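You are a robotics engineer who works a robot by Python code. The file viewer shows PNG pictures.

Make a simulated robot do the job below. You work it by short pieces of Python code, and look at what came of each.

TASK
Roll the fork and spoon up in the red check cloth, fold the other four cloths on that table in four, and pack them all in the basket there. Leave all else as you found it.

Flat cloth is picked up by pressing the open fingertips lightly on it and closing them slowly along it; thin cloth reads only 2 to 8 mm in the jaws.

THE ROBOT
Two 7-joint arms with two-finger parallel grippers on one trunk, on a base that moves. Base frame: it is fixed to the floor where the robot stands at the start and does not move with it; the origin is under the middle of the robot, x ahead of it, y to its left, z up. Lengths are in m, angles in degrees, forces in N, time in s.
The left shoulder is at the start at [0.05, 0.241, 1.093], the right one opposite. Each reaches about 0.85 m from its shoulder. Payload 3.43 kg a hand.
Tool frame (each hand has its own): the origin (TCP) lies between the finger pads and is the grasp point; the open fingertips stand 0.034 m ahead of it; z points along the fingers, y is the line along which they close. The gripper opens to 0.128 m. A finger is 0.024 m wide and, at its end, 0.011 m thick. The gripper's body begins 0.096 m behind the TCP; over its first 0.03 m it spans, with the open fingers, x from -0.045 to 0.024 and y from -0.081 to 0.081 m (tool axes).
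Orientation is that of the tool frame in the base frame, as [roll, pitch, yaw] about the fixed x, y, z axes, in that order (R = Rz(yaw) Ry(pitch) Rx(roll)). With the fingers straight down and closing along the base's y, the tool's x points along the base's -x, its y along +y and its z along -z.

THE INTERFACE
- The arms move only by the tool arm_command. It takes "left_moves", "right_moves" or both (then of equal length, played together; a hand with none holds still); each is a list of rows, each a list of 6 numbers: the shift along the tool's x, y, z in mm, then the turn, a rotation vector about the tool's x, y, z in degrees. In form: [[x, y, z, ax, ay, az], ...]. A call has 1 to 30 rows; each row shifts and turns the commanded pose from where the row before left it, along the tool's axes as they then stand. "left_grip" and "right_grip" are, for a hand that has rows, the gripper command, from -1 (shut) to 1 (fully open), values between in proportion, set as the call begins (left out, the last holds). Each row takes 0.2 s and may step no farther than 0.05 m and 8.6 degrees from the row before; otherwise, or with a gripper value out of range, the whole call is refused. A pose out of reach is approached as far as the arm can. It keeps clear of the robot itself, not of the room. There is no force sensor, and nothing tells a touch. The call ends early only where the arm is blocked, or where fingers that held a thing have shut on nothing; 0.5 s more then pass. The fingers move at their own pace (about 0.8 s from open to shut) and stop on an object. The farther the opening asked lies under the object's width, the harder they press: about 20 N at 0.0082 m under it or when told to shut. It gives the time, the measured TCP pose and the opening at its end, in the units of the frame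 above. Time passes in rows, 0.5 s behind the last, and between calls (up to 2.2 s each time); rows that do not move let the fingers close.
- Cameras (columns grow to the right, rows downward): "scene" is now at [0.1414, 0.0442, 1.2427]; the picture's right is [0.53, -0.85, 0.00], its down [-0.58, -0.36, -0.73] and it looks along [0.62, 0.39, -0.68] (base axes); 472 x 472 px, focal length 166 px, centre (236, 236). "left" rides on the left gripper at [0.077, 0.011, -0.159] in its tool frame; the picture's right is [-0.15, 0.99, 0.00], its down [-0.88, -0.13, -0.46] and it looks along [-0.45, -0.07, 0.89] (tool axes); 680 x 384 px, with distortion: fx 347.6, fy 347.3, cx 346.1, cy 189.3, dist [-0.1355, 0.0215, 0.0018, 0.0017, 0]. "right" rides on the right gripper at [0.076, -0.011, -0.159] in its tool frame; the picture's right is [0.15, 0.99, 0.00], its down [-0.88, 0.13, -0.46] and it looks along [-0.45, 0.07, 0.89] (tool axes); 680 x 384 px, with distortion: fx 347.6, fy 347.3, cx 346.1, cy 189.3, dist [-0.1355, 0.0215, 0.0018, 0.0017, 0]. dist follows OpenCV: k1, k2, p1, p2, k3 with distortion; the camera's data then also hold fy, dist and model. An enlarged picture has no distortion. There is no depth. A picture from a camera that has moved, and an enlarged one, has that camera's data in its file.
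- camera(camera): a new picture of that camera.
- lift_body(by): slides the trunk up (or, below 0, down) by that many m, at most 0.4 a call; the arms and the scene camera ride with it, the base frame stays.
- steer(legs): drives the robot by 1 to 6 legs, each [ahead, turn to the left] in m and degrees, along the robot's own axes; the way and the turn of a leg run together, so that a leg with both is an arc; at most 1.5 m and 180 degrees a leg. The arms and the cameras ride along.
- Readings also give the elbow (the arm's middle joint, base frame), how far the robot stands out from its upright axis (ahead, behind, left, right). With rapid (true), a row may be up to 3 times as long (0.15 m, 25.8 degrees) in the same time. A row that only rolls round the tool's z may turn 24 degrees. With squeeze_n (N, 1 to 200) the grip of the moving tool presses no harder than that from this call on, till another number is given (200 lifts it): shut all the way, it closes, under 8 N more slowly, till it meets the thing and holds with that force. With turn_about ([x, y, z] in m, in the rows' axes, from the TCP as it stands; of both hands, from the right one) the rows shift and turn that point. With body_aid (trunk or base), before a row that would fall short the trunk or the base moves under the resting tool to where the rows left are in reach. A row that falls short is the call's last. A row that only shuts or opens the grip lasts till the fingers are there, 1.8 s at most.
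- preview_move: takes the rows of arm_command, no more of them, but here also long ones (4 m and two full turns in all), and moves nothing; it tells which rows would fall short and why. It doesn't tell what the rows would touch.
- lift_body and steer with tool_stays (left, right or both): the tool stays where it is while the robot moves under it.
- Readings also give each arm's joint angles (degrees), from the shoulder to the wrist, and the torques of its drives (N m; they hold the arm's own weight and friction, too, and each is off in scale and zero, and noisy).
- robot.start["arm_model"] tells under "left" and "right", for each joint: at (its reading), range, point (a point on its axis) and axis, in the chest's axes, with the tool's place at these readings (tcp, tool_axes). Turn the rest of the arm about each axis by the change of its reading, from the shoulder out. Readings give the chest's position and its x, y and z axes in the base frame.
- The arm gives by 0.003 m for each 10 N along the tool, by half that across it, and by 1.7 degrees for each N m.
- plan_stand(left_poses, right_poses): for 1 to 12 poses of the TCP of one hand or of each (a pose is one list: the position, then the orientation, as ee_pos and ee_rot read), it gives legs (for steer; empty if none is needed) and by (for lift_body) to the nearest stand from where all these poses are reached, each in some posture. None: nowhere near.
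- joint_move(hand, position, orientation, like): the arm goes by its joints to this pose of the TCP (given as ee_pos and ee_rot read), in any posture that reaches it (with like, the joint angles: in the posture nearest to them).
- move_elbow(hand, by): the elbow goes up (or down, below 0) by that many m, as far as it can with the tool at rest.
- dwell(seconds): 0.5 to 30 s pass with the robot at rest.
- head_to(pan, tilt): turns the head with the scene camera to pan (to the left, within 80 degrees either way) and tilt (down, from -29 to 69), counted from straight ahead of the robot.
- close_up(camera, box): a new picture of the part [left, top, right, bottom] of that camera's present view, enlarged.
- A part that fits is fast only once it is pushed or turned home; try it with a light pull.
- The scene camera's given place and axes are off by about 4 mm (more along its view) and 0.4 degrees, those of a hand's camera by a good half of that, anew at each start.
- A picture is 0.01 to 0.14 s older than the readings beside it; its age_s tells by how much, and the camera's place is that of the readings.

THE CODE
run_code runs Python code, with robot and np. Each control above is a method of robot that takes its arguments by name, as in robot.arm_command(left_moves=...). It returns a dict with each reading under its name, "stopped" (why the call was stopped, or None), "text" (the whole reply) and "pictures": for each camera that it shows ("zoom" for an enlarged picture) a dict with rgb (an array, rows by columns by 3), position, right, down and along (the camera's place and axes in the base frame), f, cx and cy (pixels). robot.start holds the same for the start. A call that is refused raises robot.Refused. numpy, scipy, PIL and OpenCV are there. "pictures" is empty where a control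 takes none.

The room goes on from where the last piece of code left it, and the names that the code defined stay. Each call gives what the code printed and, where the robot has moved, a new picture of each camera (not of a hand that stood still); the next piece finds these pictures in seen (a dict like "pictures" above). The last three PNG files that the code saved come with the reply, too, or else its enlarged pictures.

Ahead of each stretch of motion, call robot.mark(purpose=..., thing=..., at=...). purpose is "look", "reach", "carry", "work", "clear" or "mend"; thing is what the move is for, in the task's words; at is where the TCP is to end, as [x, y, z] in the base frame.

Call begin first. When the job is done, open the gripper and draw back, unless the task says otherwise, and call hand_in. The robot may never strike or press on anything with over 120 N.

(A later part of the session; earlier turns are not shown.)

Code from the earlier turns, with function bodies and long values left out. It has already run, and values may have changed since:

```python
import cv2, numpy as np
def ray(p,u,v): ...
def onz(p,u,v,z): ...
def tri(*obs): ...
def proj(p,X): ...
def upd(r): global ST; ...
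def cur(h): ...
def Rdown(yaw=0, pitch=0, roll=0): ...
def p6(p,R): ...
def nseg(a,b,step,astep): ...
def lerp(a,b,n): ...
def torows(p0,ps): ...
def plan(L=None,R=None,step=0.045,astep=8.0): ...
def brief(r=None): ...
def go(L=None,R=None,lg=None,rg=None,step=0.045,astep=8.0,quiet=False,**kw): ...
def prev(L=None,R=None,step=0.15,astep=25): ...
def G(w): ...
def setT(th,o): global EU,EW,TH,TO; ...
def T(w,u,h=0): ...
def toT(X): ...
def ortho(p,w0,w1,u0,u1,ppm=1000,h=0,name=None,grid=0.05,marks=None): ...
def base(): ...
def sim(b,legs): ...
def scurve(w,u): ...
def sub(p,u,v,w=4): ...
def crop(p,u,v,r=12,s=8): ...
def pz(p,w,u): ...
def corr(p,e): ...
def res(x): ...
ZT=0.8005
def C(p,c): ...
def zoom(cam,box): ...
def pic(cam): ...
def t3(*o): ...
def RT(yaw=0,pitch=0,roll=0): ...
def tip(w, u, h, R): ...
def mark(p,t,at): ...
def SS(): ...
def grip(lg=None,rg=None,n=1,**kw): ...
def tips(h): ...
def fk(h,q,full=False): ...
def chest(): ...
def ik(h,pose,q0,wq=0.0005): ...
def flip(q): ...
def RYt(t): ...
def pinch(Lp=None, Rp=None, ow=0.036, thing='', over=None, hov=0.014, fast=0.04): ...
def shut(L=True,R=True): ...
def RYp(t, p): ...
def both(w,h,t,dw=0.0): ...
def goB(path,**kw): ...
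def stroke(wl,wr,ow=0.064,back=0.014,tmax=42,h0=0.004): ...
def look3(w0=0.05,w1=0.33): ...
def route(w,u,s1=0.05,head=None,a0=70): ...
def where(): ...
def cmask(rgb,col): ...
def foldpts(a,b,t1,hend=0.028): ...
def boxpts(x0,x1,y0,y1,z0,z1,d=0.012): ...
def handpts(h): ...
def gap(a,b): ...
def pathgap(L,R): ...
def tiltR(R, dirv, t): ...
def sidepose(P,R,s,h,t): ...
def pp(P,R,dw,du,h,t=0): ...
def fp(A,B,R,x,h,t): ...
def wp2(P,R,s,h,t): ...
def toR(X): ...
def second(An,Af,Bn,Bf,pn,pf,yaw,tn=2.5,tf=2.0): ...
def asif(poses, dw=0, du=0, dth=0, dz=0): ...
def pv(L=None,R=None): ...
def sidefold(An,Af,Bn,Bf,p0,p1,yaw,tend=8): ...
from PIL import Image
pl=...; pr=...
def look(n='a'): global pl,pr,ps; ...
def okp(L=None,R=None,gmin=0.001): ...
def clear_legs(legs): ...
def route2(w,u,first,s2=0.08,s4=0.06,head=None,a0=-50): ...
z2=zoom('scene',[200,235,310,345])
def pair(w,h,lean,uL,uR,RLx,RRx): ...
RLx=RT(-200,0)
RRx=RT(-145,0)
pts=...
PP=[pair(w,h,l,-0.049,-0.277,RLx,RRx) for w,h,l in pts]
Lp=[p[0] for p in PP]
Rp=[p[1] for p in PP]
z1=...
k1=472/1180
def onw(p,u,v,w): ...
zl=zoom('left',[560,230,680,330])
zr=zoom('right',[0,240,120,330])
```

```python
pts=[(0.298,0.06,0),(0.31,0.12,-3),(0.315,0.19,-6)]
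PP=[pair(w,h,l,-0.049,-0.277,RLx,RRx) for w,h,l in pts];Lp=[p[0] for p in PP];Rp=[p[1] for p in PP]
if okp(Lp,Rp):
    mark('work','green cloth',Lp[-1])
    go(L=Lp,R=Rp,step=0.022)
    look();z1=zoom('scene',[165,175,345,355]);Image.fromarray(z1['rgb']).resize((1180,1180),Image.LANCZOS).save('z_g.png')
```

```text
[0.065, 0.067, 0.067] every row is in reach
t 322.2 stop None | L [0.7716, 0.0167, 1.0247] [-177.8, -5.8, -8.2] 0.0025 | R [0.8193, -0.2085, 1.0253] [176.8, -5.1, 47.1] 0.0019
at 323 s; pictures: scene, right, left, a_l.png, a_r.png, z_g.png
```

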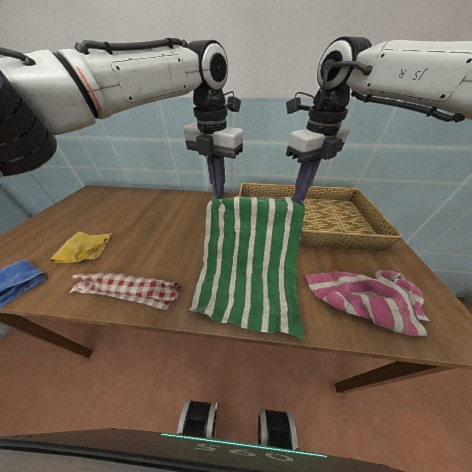

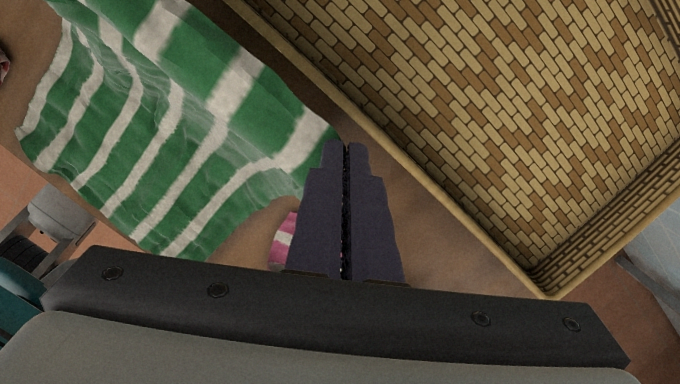

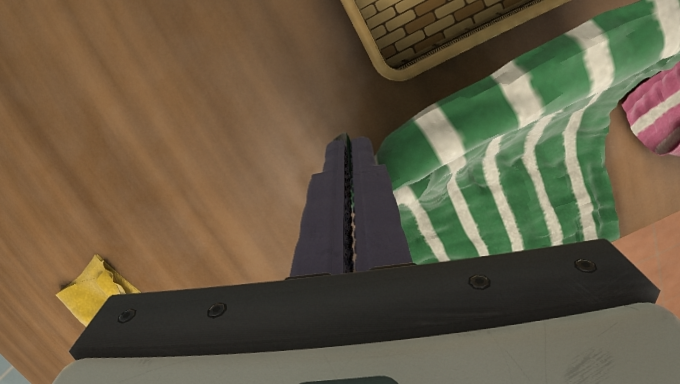

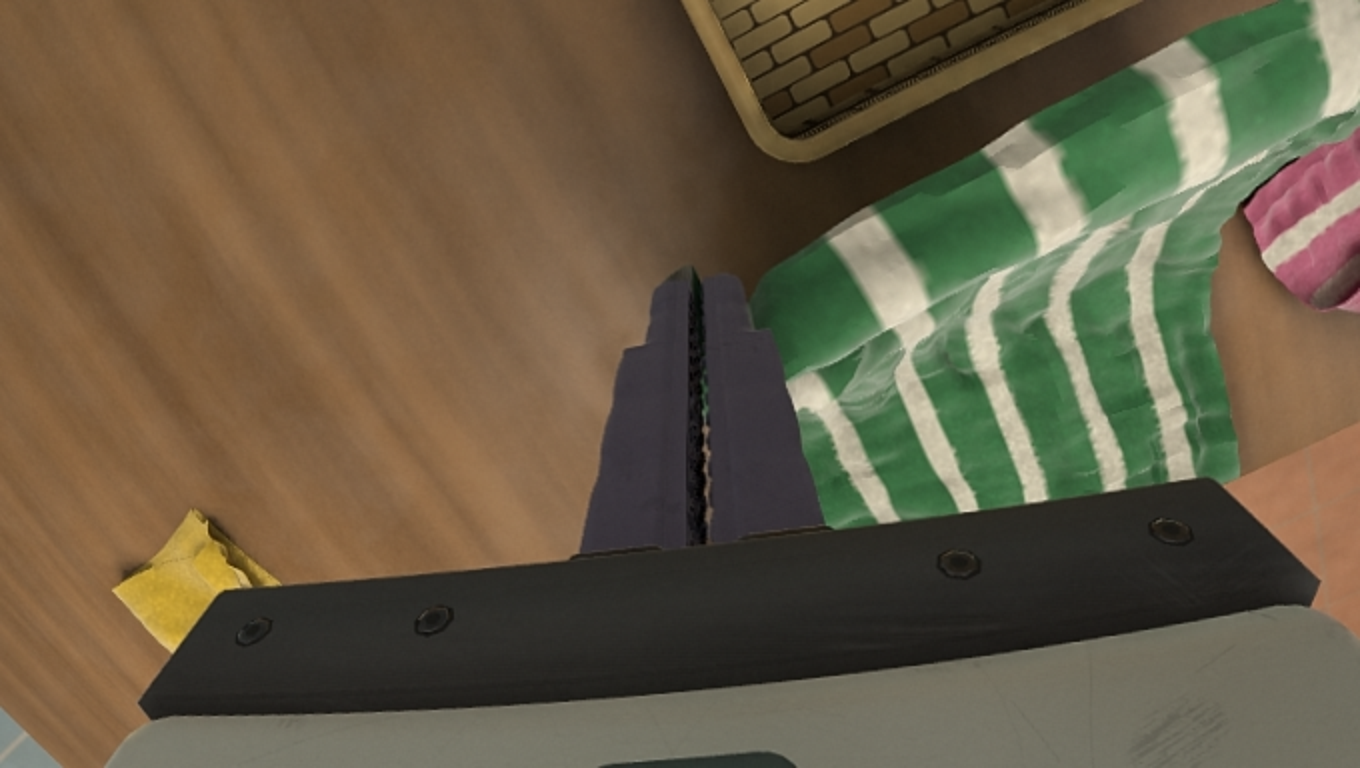

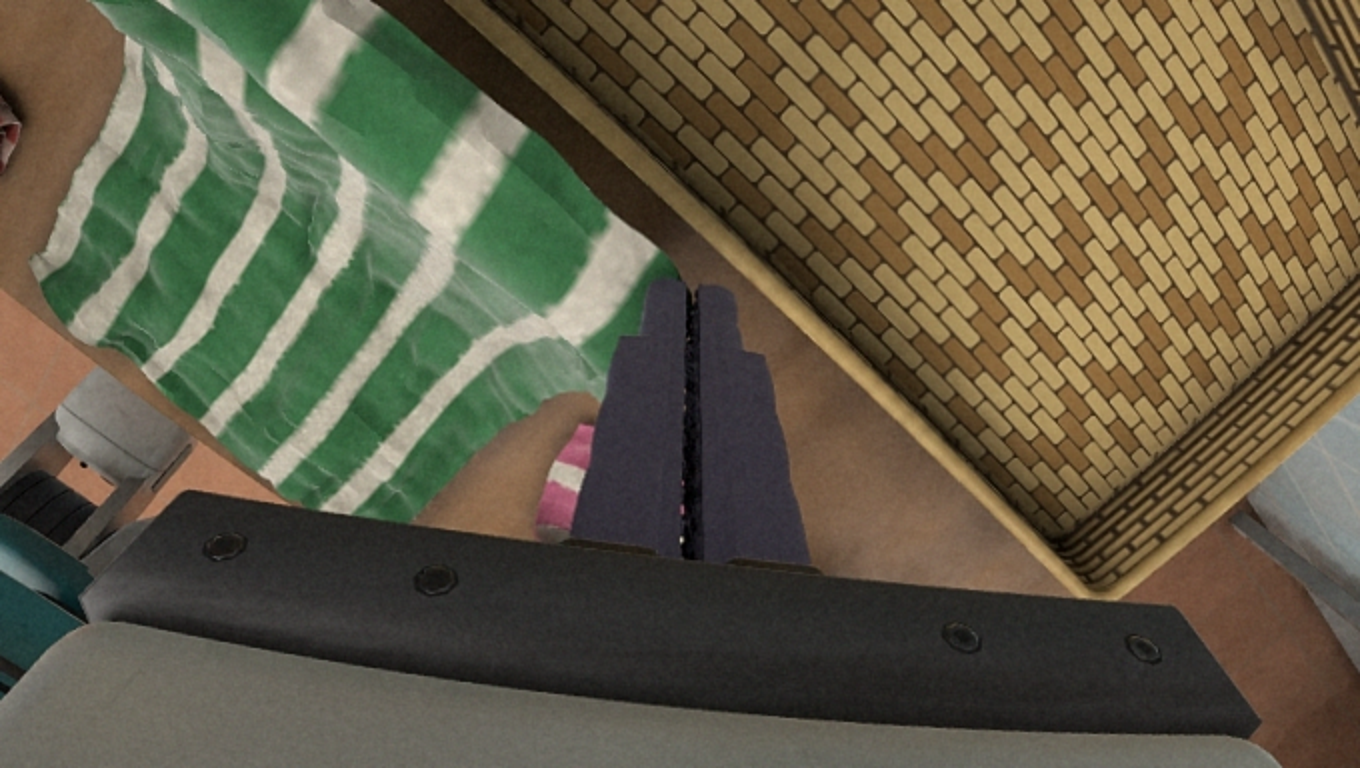

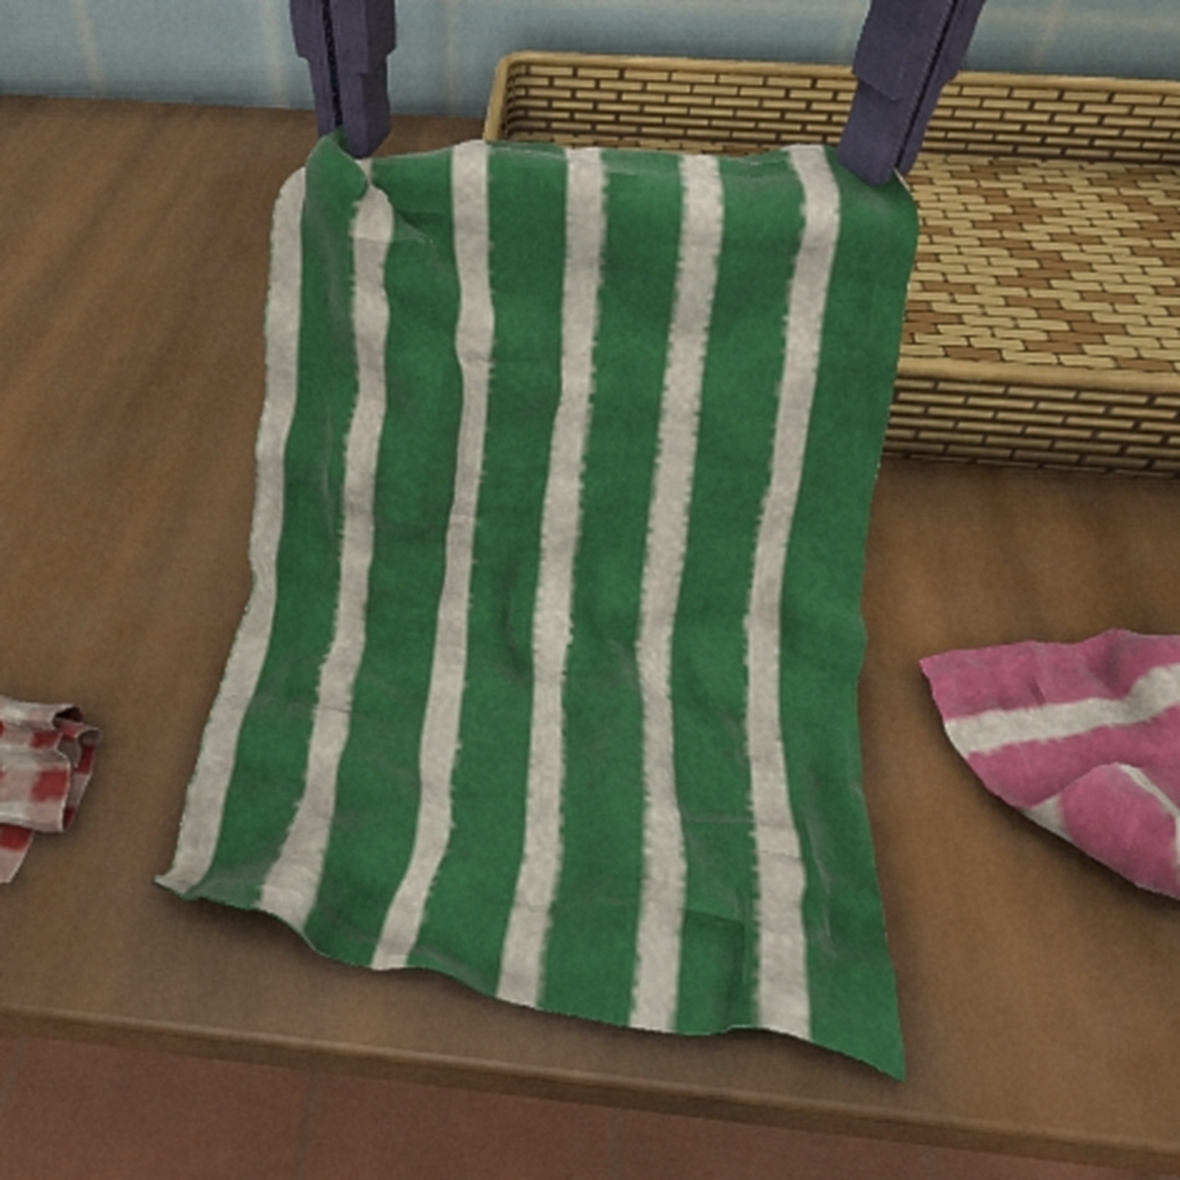

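```python
print('L',t3((z1,153*k1,878*k1),(pr,15,129)),'R',toT(onz(z1,903*k1,1080*k1,ZT+0.004)),'mid',toT(onz(z1,520*k1,1003*k1,ZT+0.004)))
wl,wr=0.094,0.047
seq=[(0.255,0.255,0.185,-6,-135),(0.215,0.20,0.145,-8,-118),(0.165,0.135,0.085,-10,-95),(0.118,0.075,0.036,-12,-76),(wl,wr,0.013,-12,-70)]
Lp=[tip(a,-0.049,h*(0.93 if h>0.02 else 1),tiltR(RT(-200+3*i,0),(1,0),l)) for i,(a,b,h,l,y) in enumerate(seq)]
Rp=[tip(b,-0.277,h,tiltR(RT(y,0),(1,0),l)) for a,b,h,l,y in seq]
if okp(Lp,Rp):
    mark('work','green cloth',Lp[-1])
    go(L=Lp,R=Rp,step=[0.025,0.022,0.022,0.02,0.014])
    look();z1=zoom('scene',[175,215,335,375]);Image.fromarray(z1['rgb']).resize((1180,1180),Image.LANCZOS).save('z_g.png')
```

```text
L (array([ 0.0522, -0.0054,  0.0119]), [0.0017, 0.0017]) R [ 0.0149 -0.2846  0.004 ] mid [ 0.0256 -0.1494  0.004 ]
[0.071, 0.037, 0.035, 0.043, 0.052] every row is in reach
t 327.0 stop None | L [0.551, -0.0306, 0.8473] [-178.5, -11.8, 3.4] 0.0025 | R [0.5529, -0.2631, 0.8456] [168.7, 4.1, 121.6] 0.0019
at 327 s; pictures: scene, right, left, a_l.png, a_r.png, z_g.png
```

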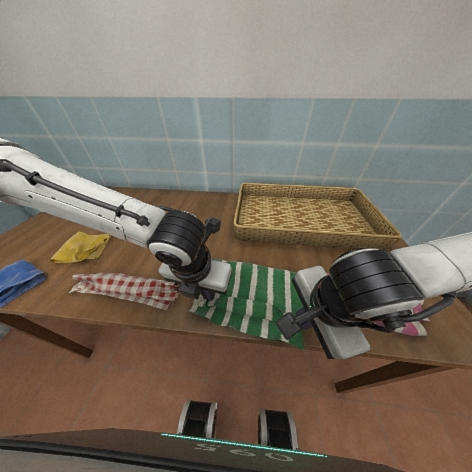

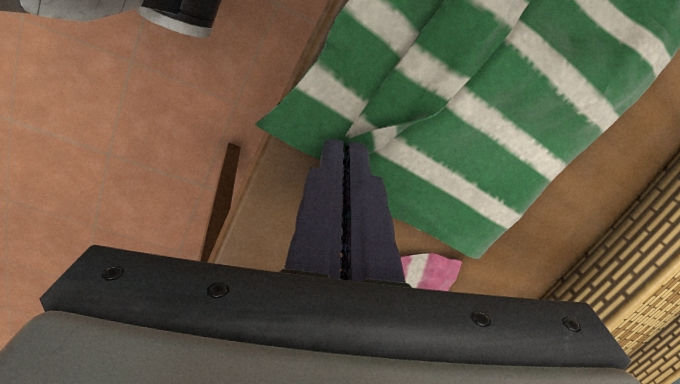

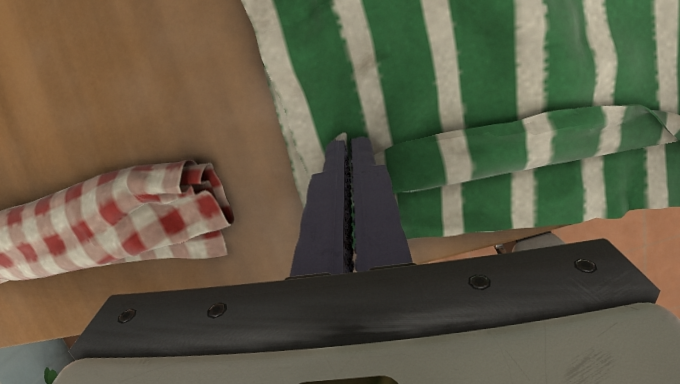

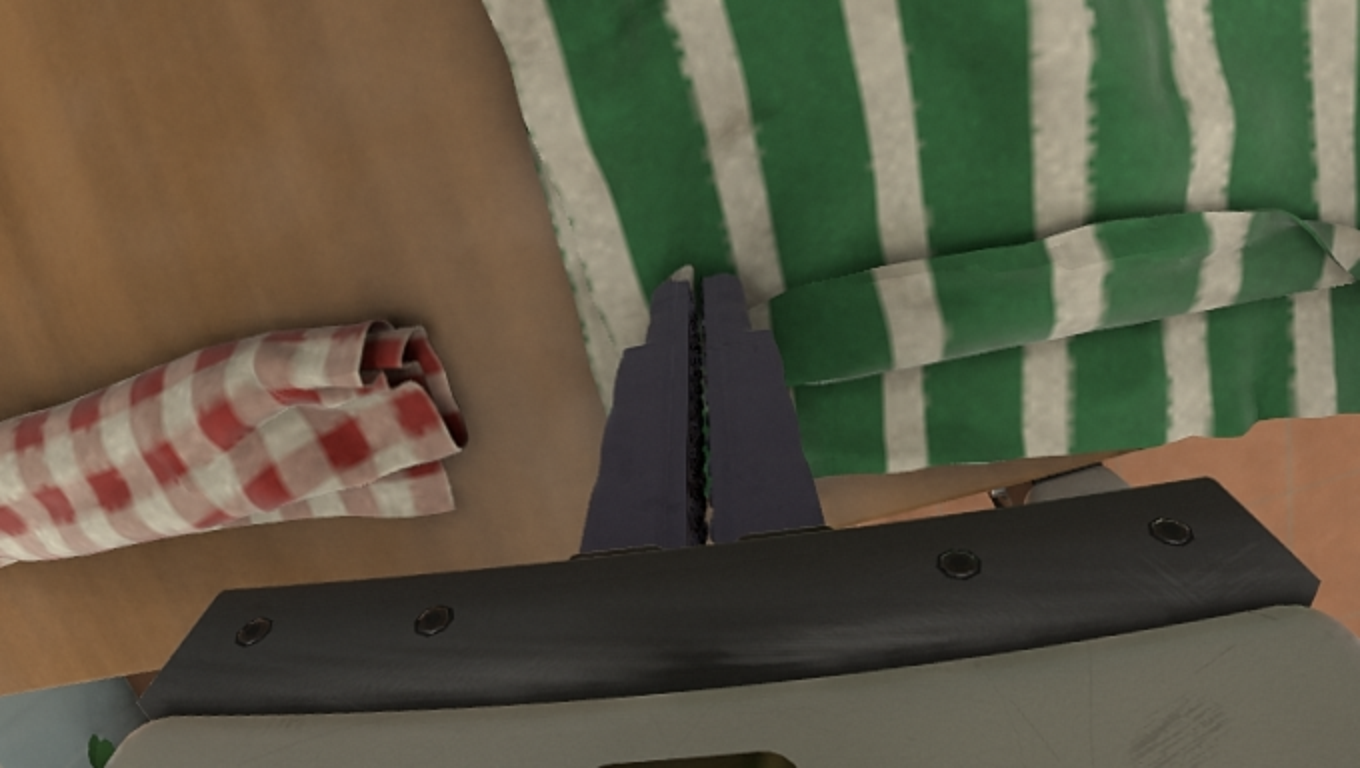

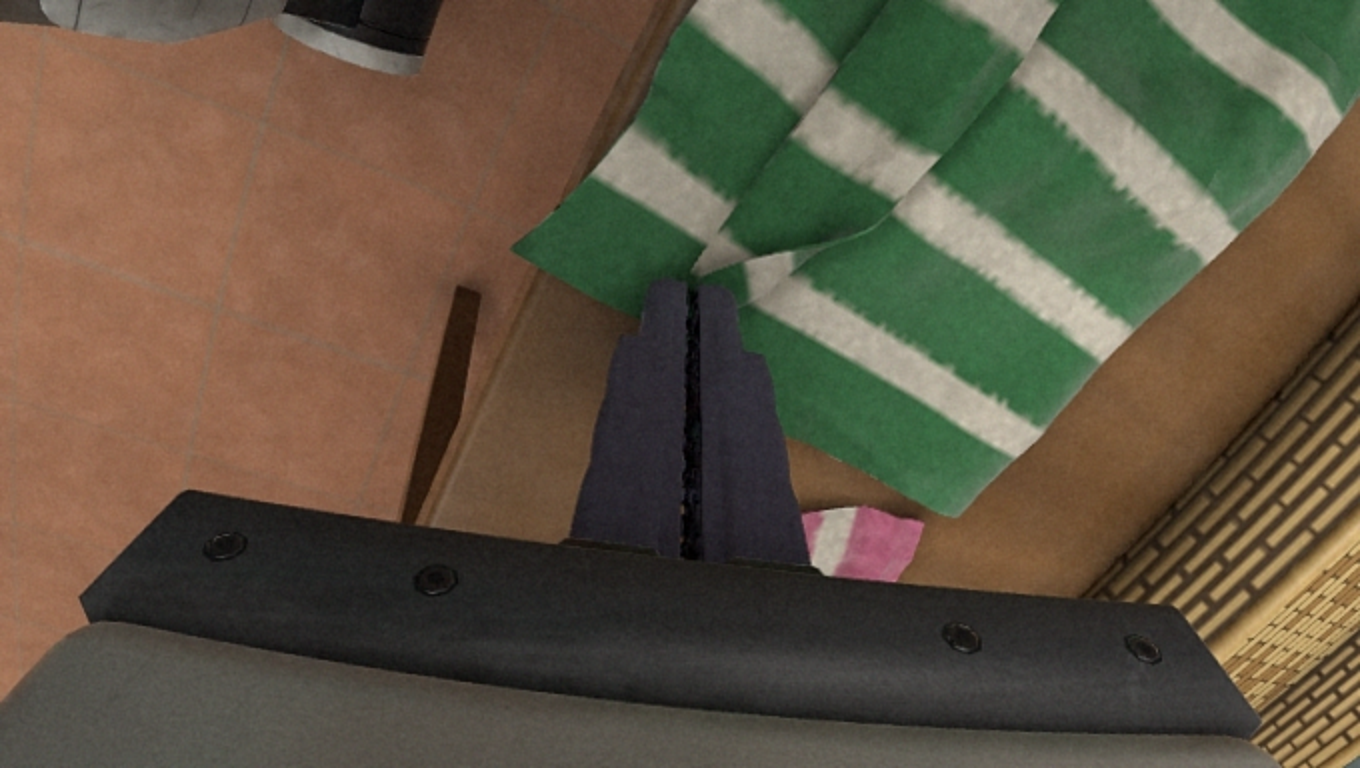

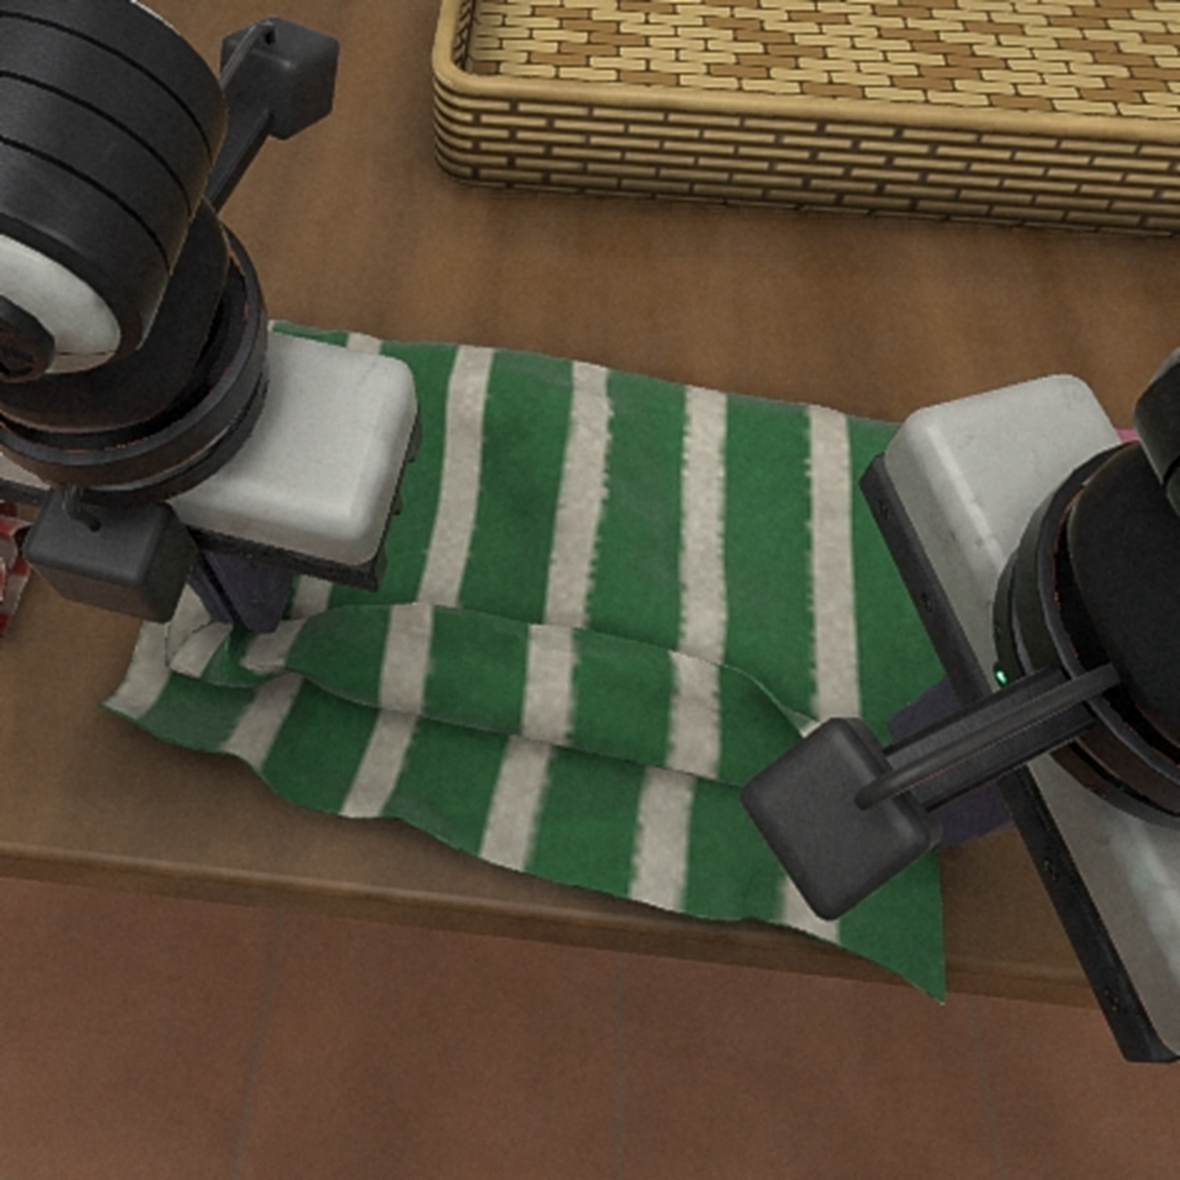

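```python
o1=ortho([z1],-0.05,0.3,-0.35,0.03,ppm=1700,h=0.005);o2=ortho([pl],-0.05,0.3,-0.35,0.03,ppm=1700,h=0.005);o3=ortho([pr],-0.05,0.3,-0.35,0.03,ppm=1700,h=0.005)
Image.fromarray(np.hstack([o1,o2,o3])).save('o.png');print(tips('left'),tips('right'))
print('hem s3',t3((z1,410*k1,603*k1),(pl,451,132)),t3((z1,398*k1,712*k1),(pl,459,183)))
print('hem s4',t3((z1,552*k1,625*k1),(pl,535,116)),t3((z1,545*k1,742*k1),(pl,539,167)))
print('hem s5',t3((z1,695*k1,656*k1),(pl,613,106),(pr,457,94)),t3((z1,694*k1,774*k1),(pl,608,153),(pr,406,59)))
z2=zoom('scene',[185,275,245,335]);Image.fromarray(z2['rgb']).resize((944,944),Image.LANCZOS).save('z_g.png')
```

```text
[ 0.0927 -0.0494  0.0135] [ 0.047  -0.2772  0.0118]
hem s3 (array([ 0.0921, -0.1091,  0.0223]), [0.0012, 0.0012]) (array([ 0.0582, -0.1093,  0.0108]), [0.0014, 0.0014])
hem s4 (array([ 0.089 , -0.1589,  0.0217]), [0.0001, 0.0001]) (array([ 0.0543, -0.1603,  0.0096]), [0.0016, 0.0016])
hem s5 (array([ 0.0835, -0.2099,  0.0191]), [0.0009, 0.0017, 0.0019]) (array([ 0.0508, -0.2098,  0.0066]), [0.0013, 0.0003, 0.0011])
at 327 s; pictures: o.png, z_g.png
```

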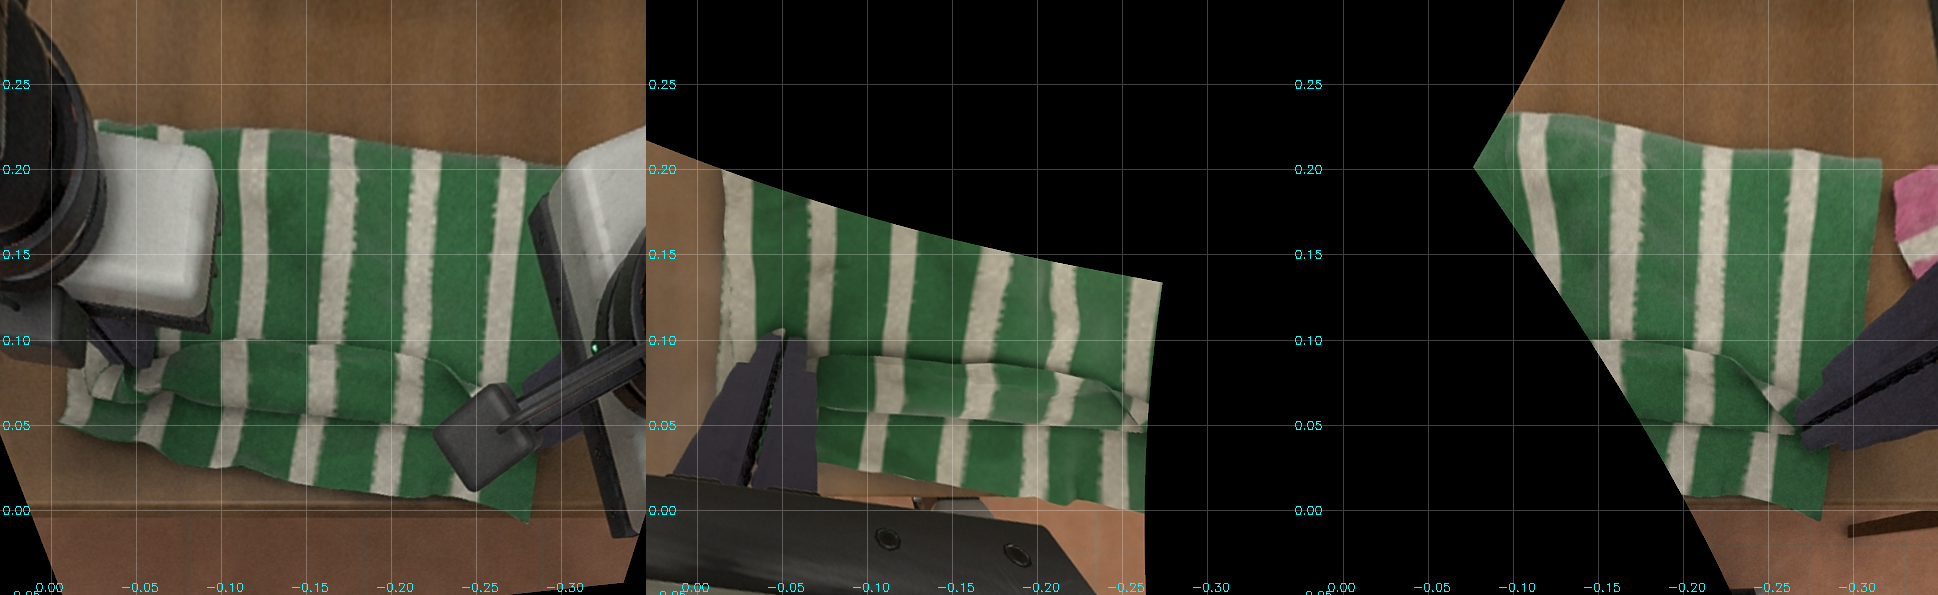

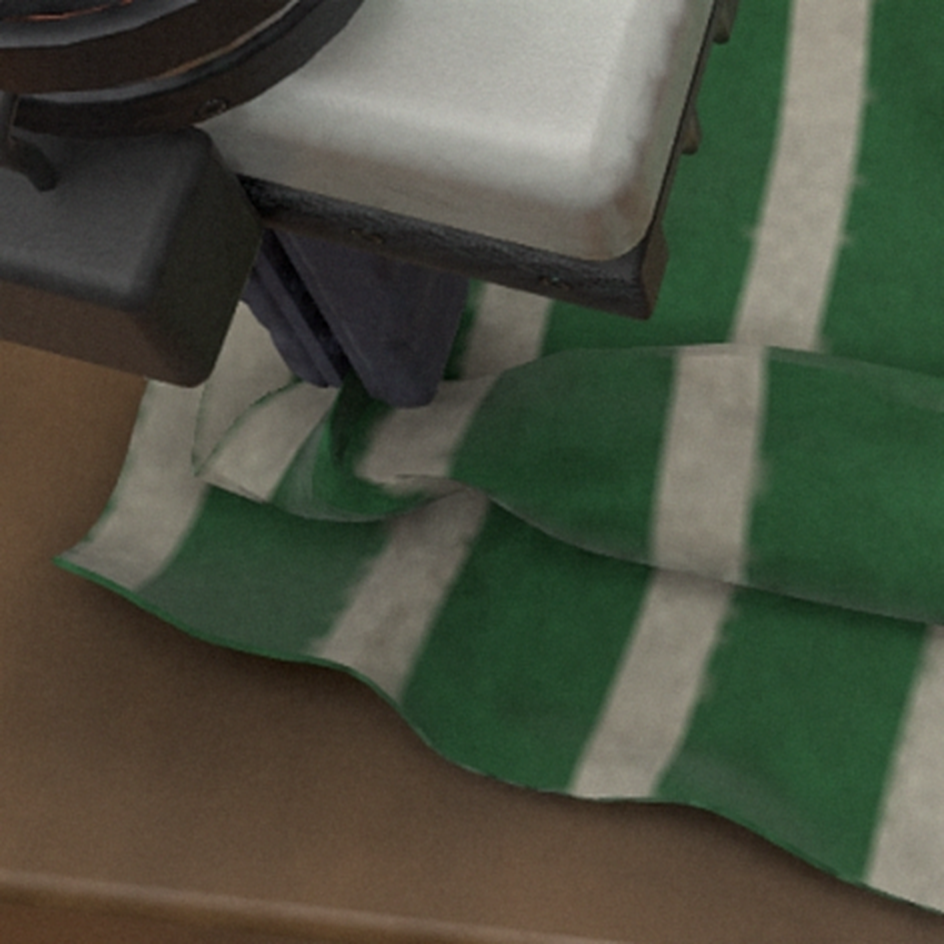

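```python
RLs=RT(-188,0);RRs=RT(-84,0)
Lp=[tip(0.093,-0.049,0.017,tiltR(RT(-188,0),(1,0),-11)),tip(0.095,-0.05,0.024,tiltR(RT(-188,0),(1,0),-9)),tip(0.10,-0.052,0.034,tiltR(RT(-188,0),(1,0),-6)),tip(0.122,-0.054,0.033,tiltR(RT(-188,0),(1,0),-3)),tip(0.135,-0.055,0.022,RLs)]
Rp=[tip(0.047,-0.277,0.016,tiltR(RT(-70,0),(1,0),-11)),tip(0.047,-0.276,0.024,tiltR(RT(-72,0),(1,0),-9)),tip(0.05,-0.273,0.032,tiltR(RT(-76,0),(1,0),-6)),tip(0.058,-0.266,0.032,tiltR(RT(-80,0),(1,0),-3)),tip(0.063,-0.262,0.022,RRs)]
if okp(Lp,Rp):
    mark('clear','green cloth',Lp[-1])
    go(L=Lp,R=Rp,step=0.025,lg=G(0.045),rg=G(0.075))
    look();z1=zoom('scene',[175,215,335,375]);Image.fromarray(z1['rgb']).resize((1180,1180),Image.LANCZOS).save('z_g.png')
```

```text
[0.054, 0.05, 0.043, 0.036, 0.031] every row is in reach
t 328.6 stop None | L [0.6008, -0.0261, 0.8563] [-179.9, 0.1, 4.1] 0.0446 | R [0.5732, -0.2434, 0.8566] [-179.8, 0.1, 107.8] 0.0754
at 329 s; pictures: scene, right, left, a_l.png, a_r.png, z_g.png
```

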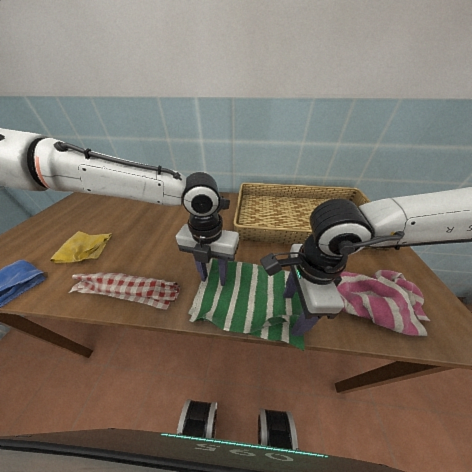

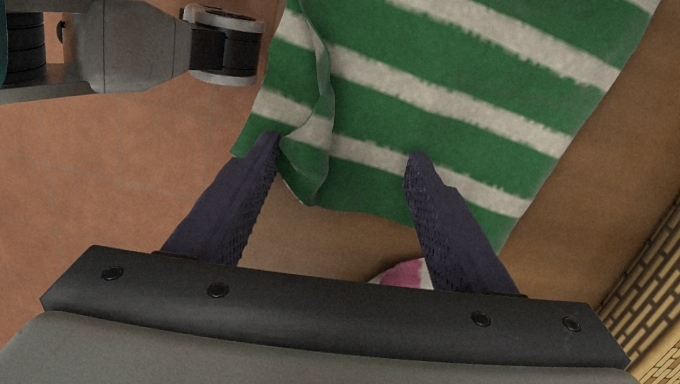

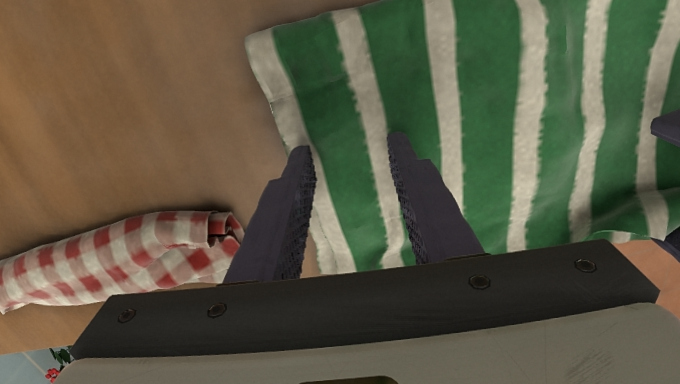

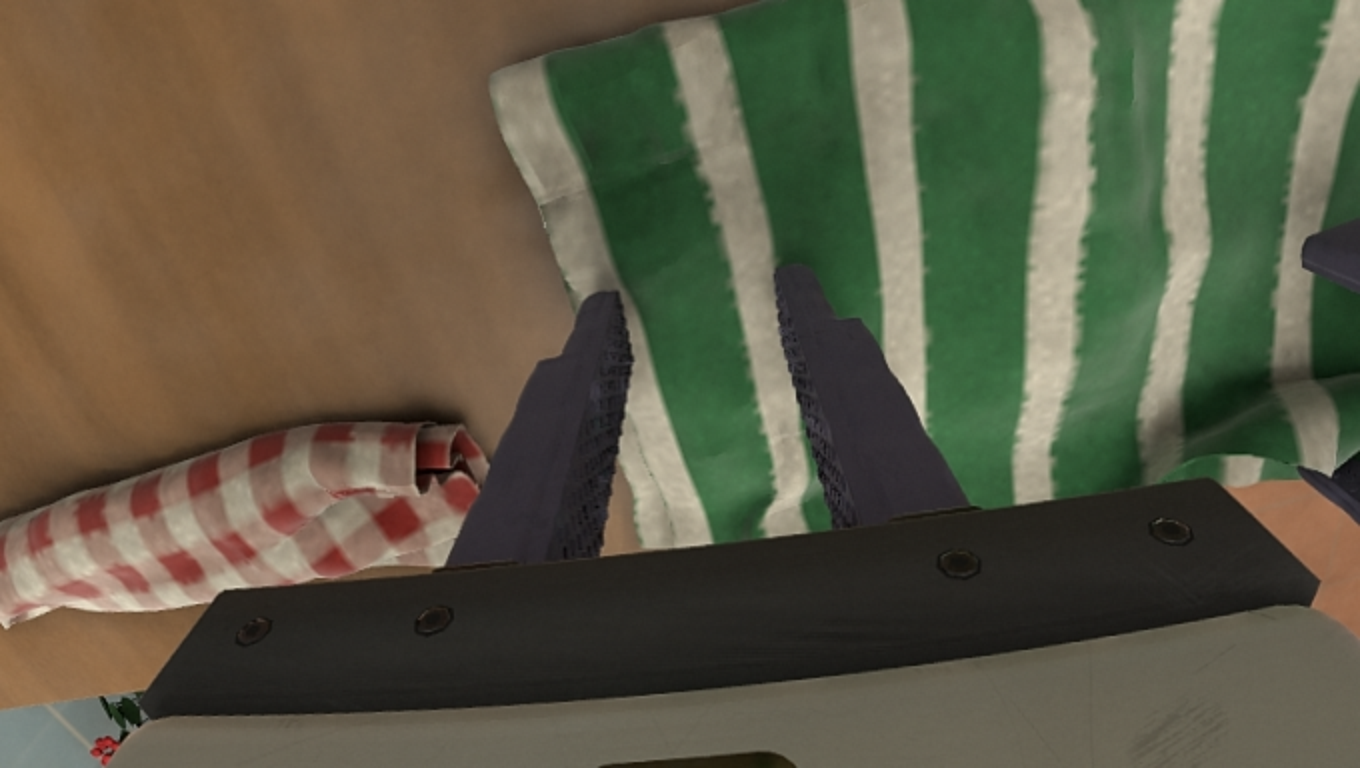

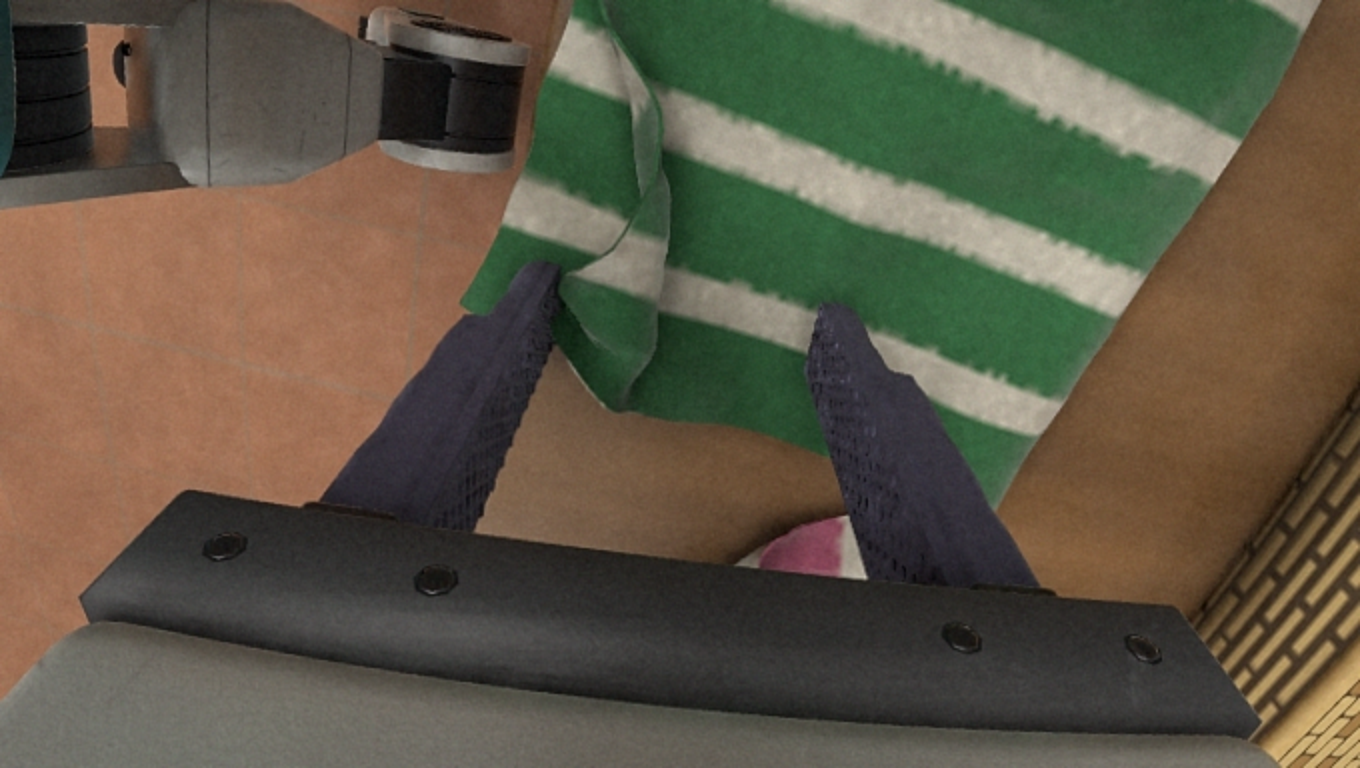

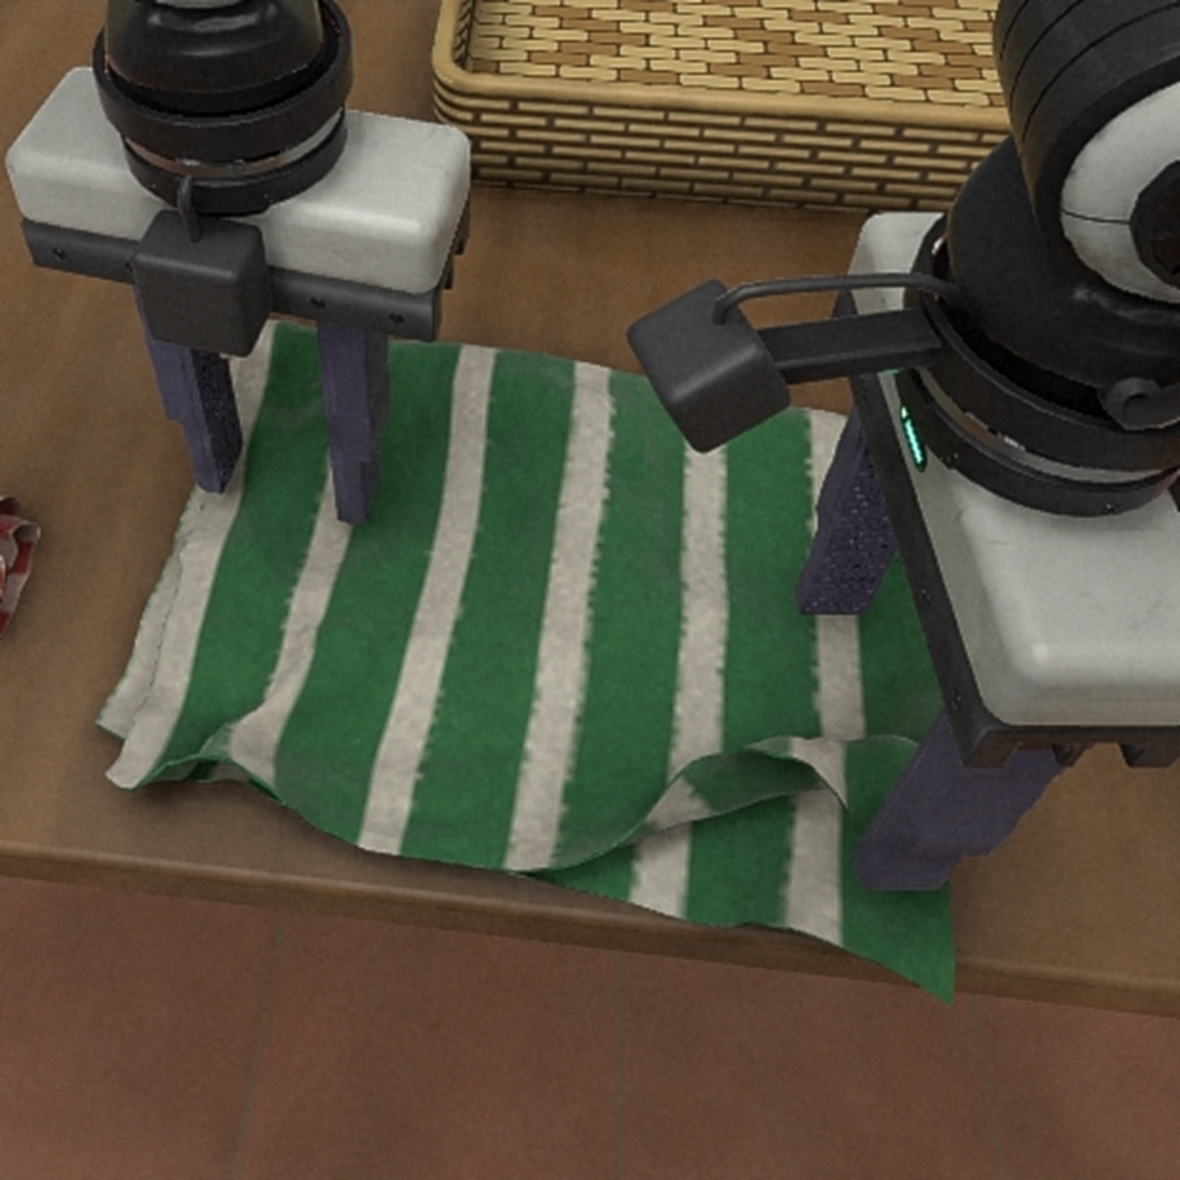

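```python
z2=zoom('scene',[222,300,282,360]);Image.fromarray(z2['rgb']).resize((1180,1180),Image.LANCZOS).save('z_g.png')
zr=zoom('right',[220,0,400,220]);Image.fromarray(zr['rgb']).resize((1360,770),Image.LANCZOS).save('z_r.png')
ortho([z1],-0.05,0.3,-0.35,0.03,ppm=2500,h=0.003,name='o.png');
```

```text
at 329 s; pictures: z_g.png, z_r.png, o.png
```

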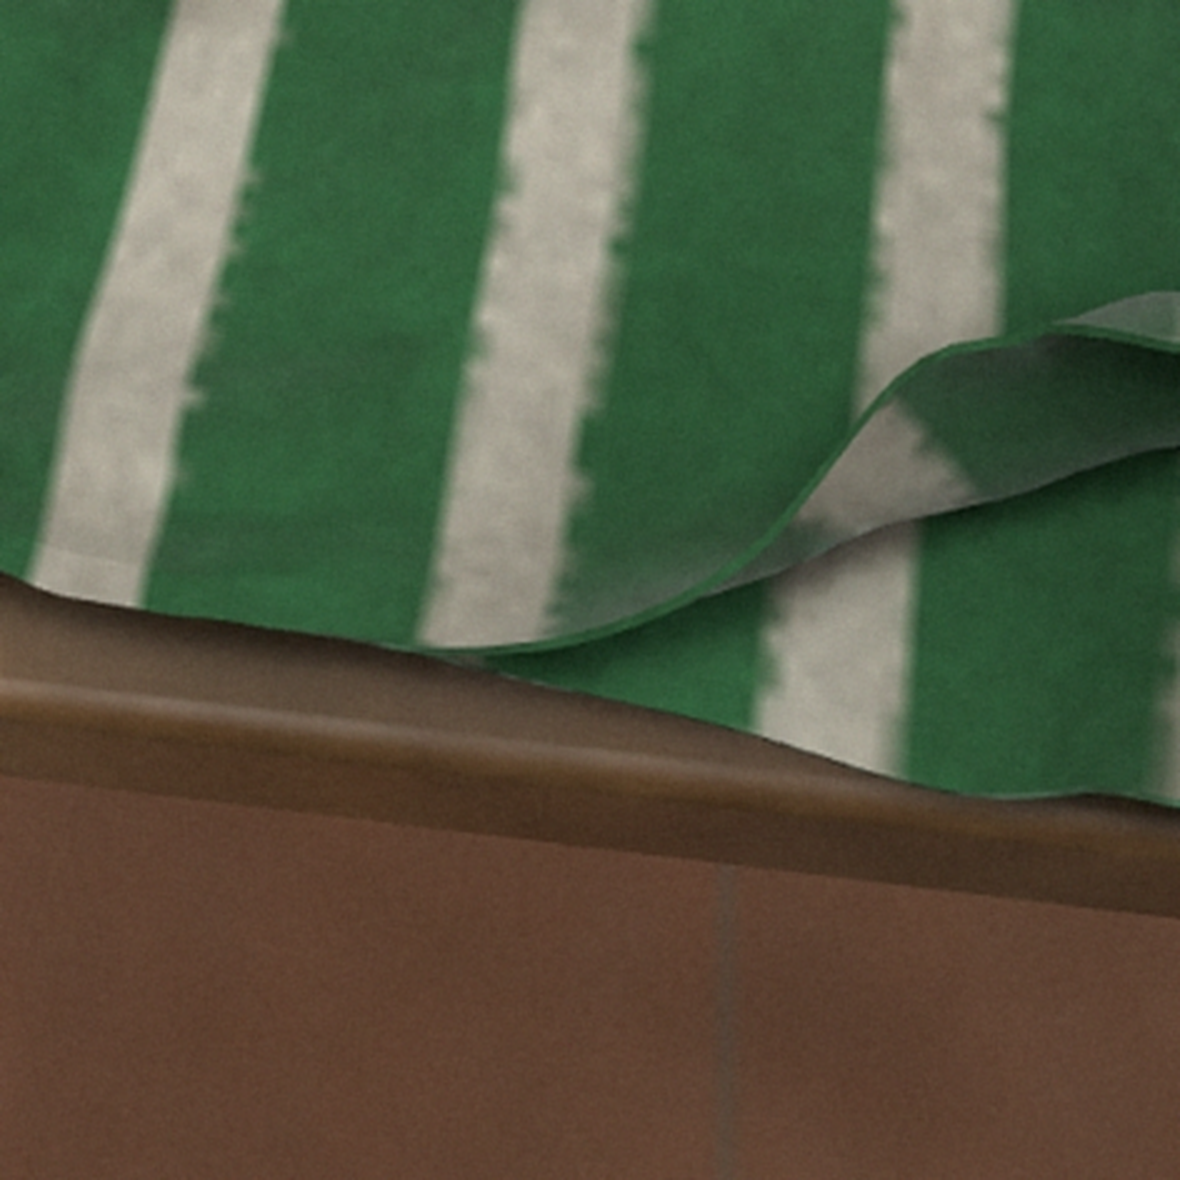

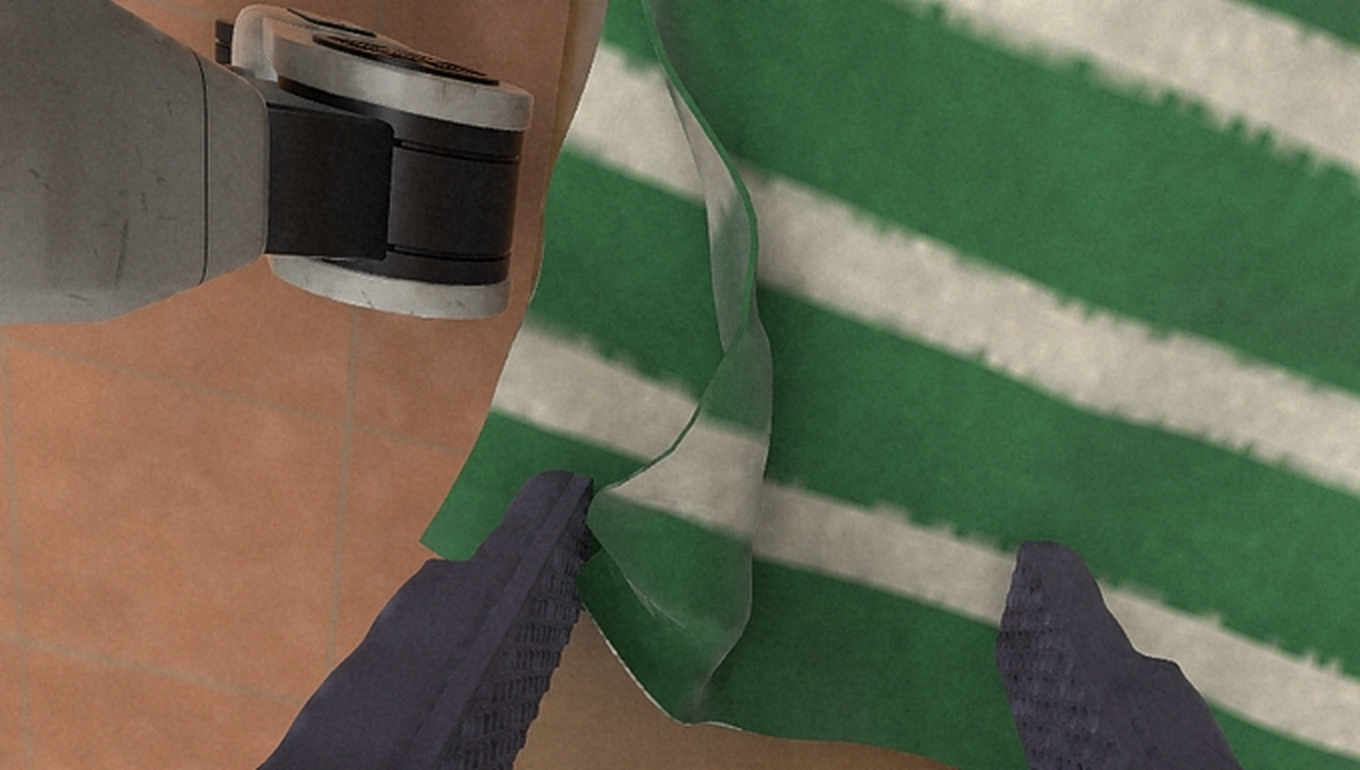

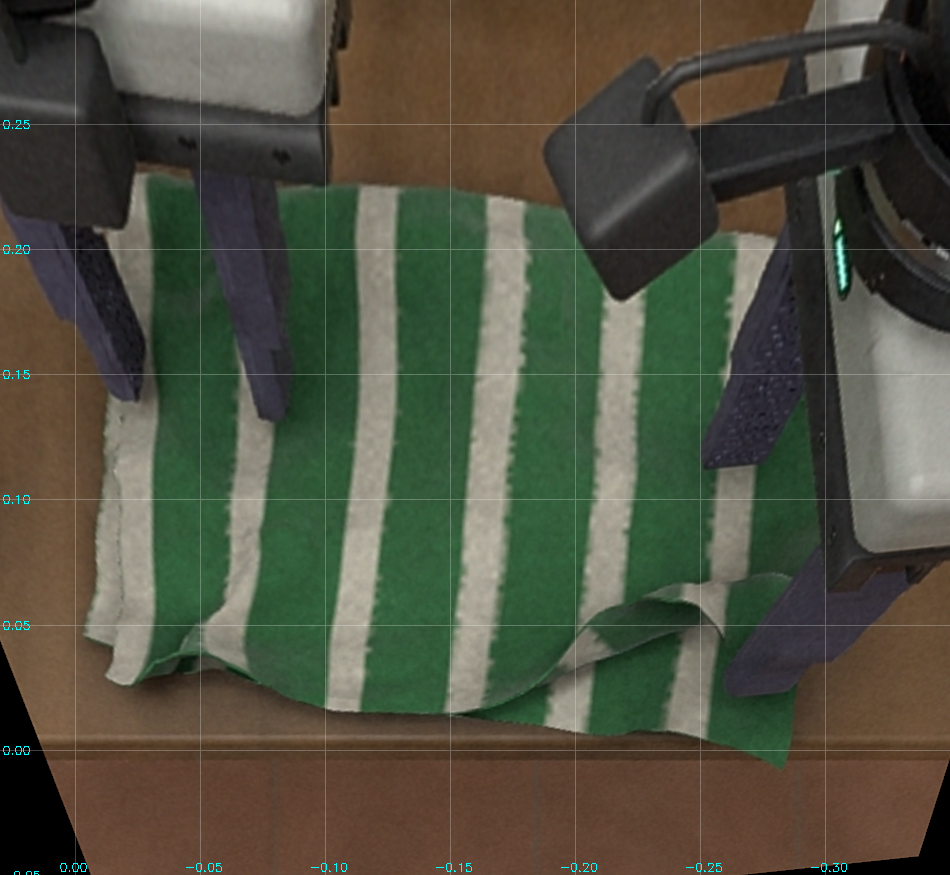

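```python
RLr=tiltR(RT(-186,-5),(0,-1),2);RRr=RT(-186,5)
Lp=[tip(0.125,-0.045,0.045,RT(-188,0)),tip(0.07,-0.05,0.055,RT(-187,-3)),tip(0.028,-0.10,0.05,RT(-186,-5)),tip(0.02,-0.143,0.032,RLr)]
Rp=[tip(0.08,-0.275,0.055,RT(-92,0)),tip(0.16,-0.27,0.06,RT(-135,2)),tip(0.197,-0.215,0.052,RT(-172,4)),tip(0.198,-0.163,0.035,RRr)]
if okp(Lp+[tip(0.021,-0.143,0,RLr)],Rp+[tip(0.198,-0.163,0,RRr)]):
    mark('reach','green cloth',Lp[-1])
    go(L=Lp,R=Rp,step=0.04,lg=G(0.086),rg=G(0.064))
    look();z1=zoom('scene',[175,215,335,375]);Image.fromarray(z1['rgb']).resize((1180,1180),Image.LANCZOS).save('z_g.png')
```

```text
[0.031, 0.033, 0.027, 0.028, 0.029] every row is in reach
t 332.0 stop None | L [0.5033, -0.1376, 0.8669] [-177.9, -4.8, 5.8] 0.0859 | R [0.6871, -0.1187, 0.8693] [-179.9, 4.9, 5.6] 0.0636
at 332 s; pictures: scene, right, left, a_l.png, a_r.png, z_g.png
```

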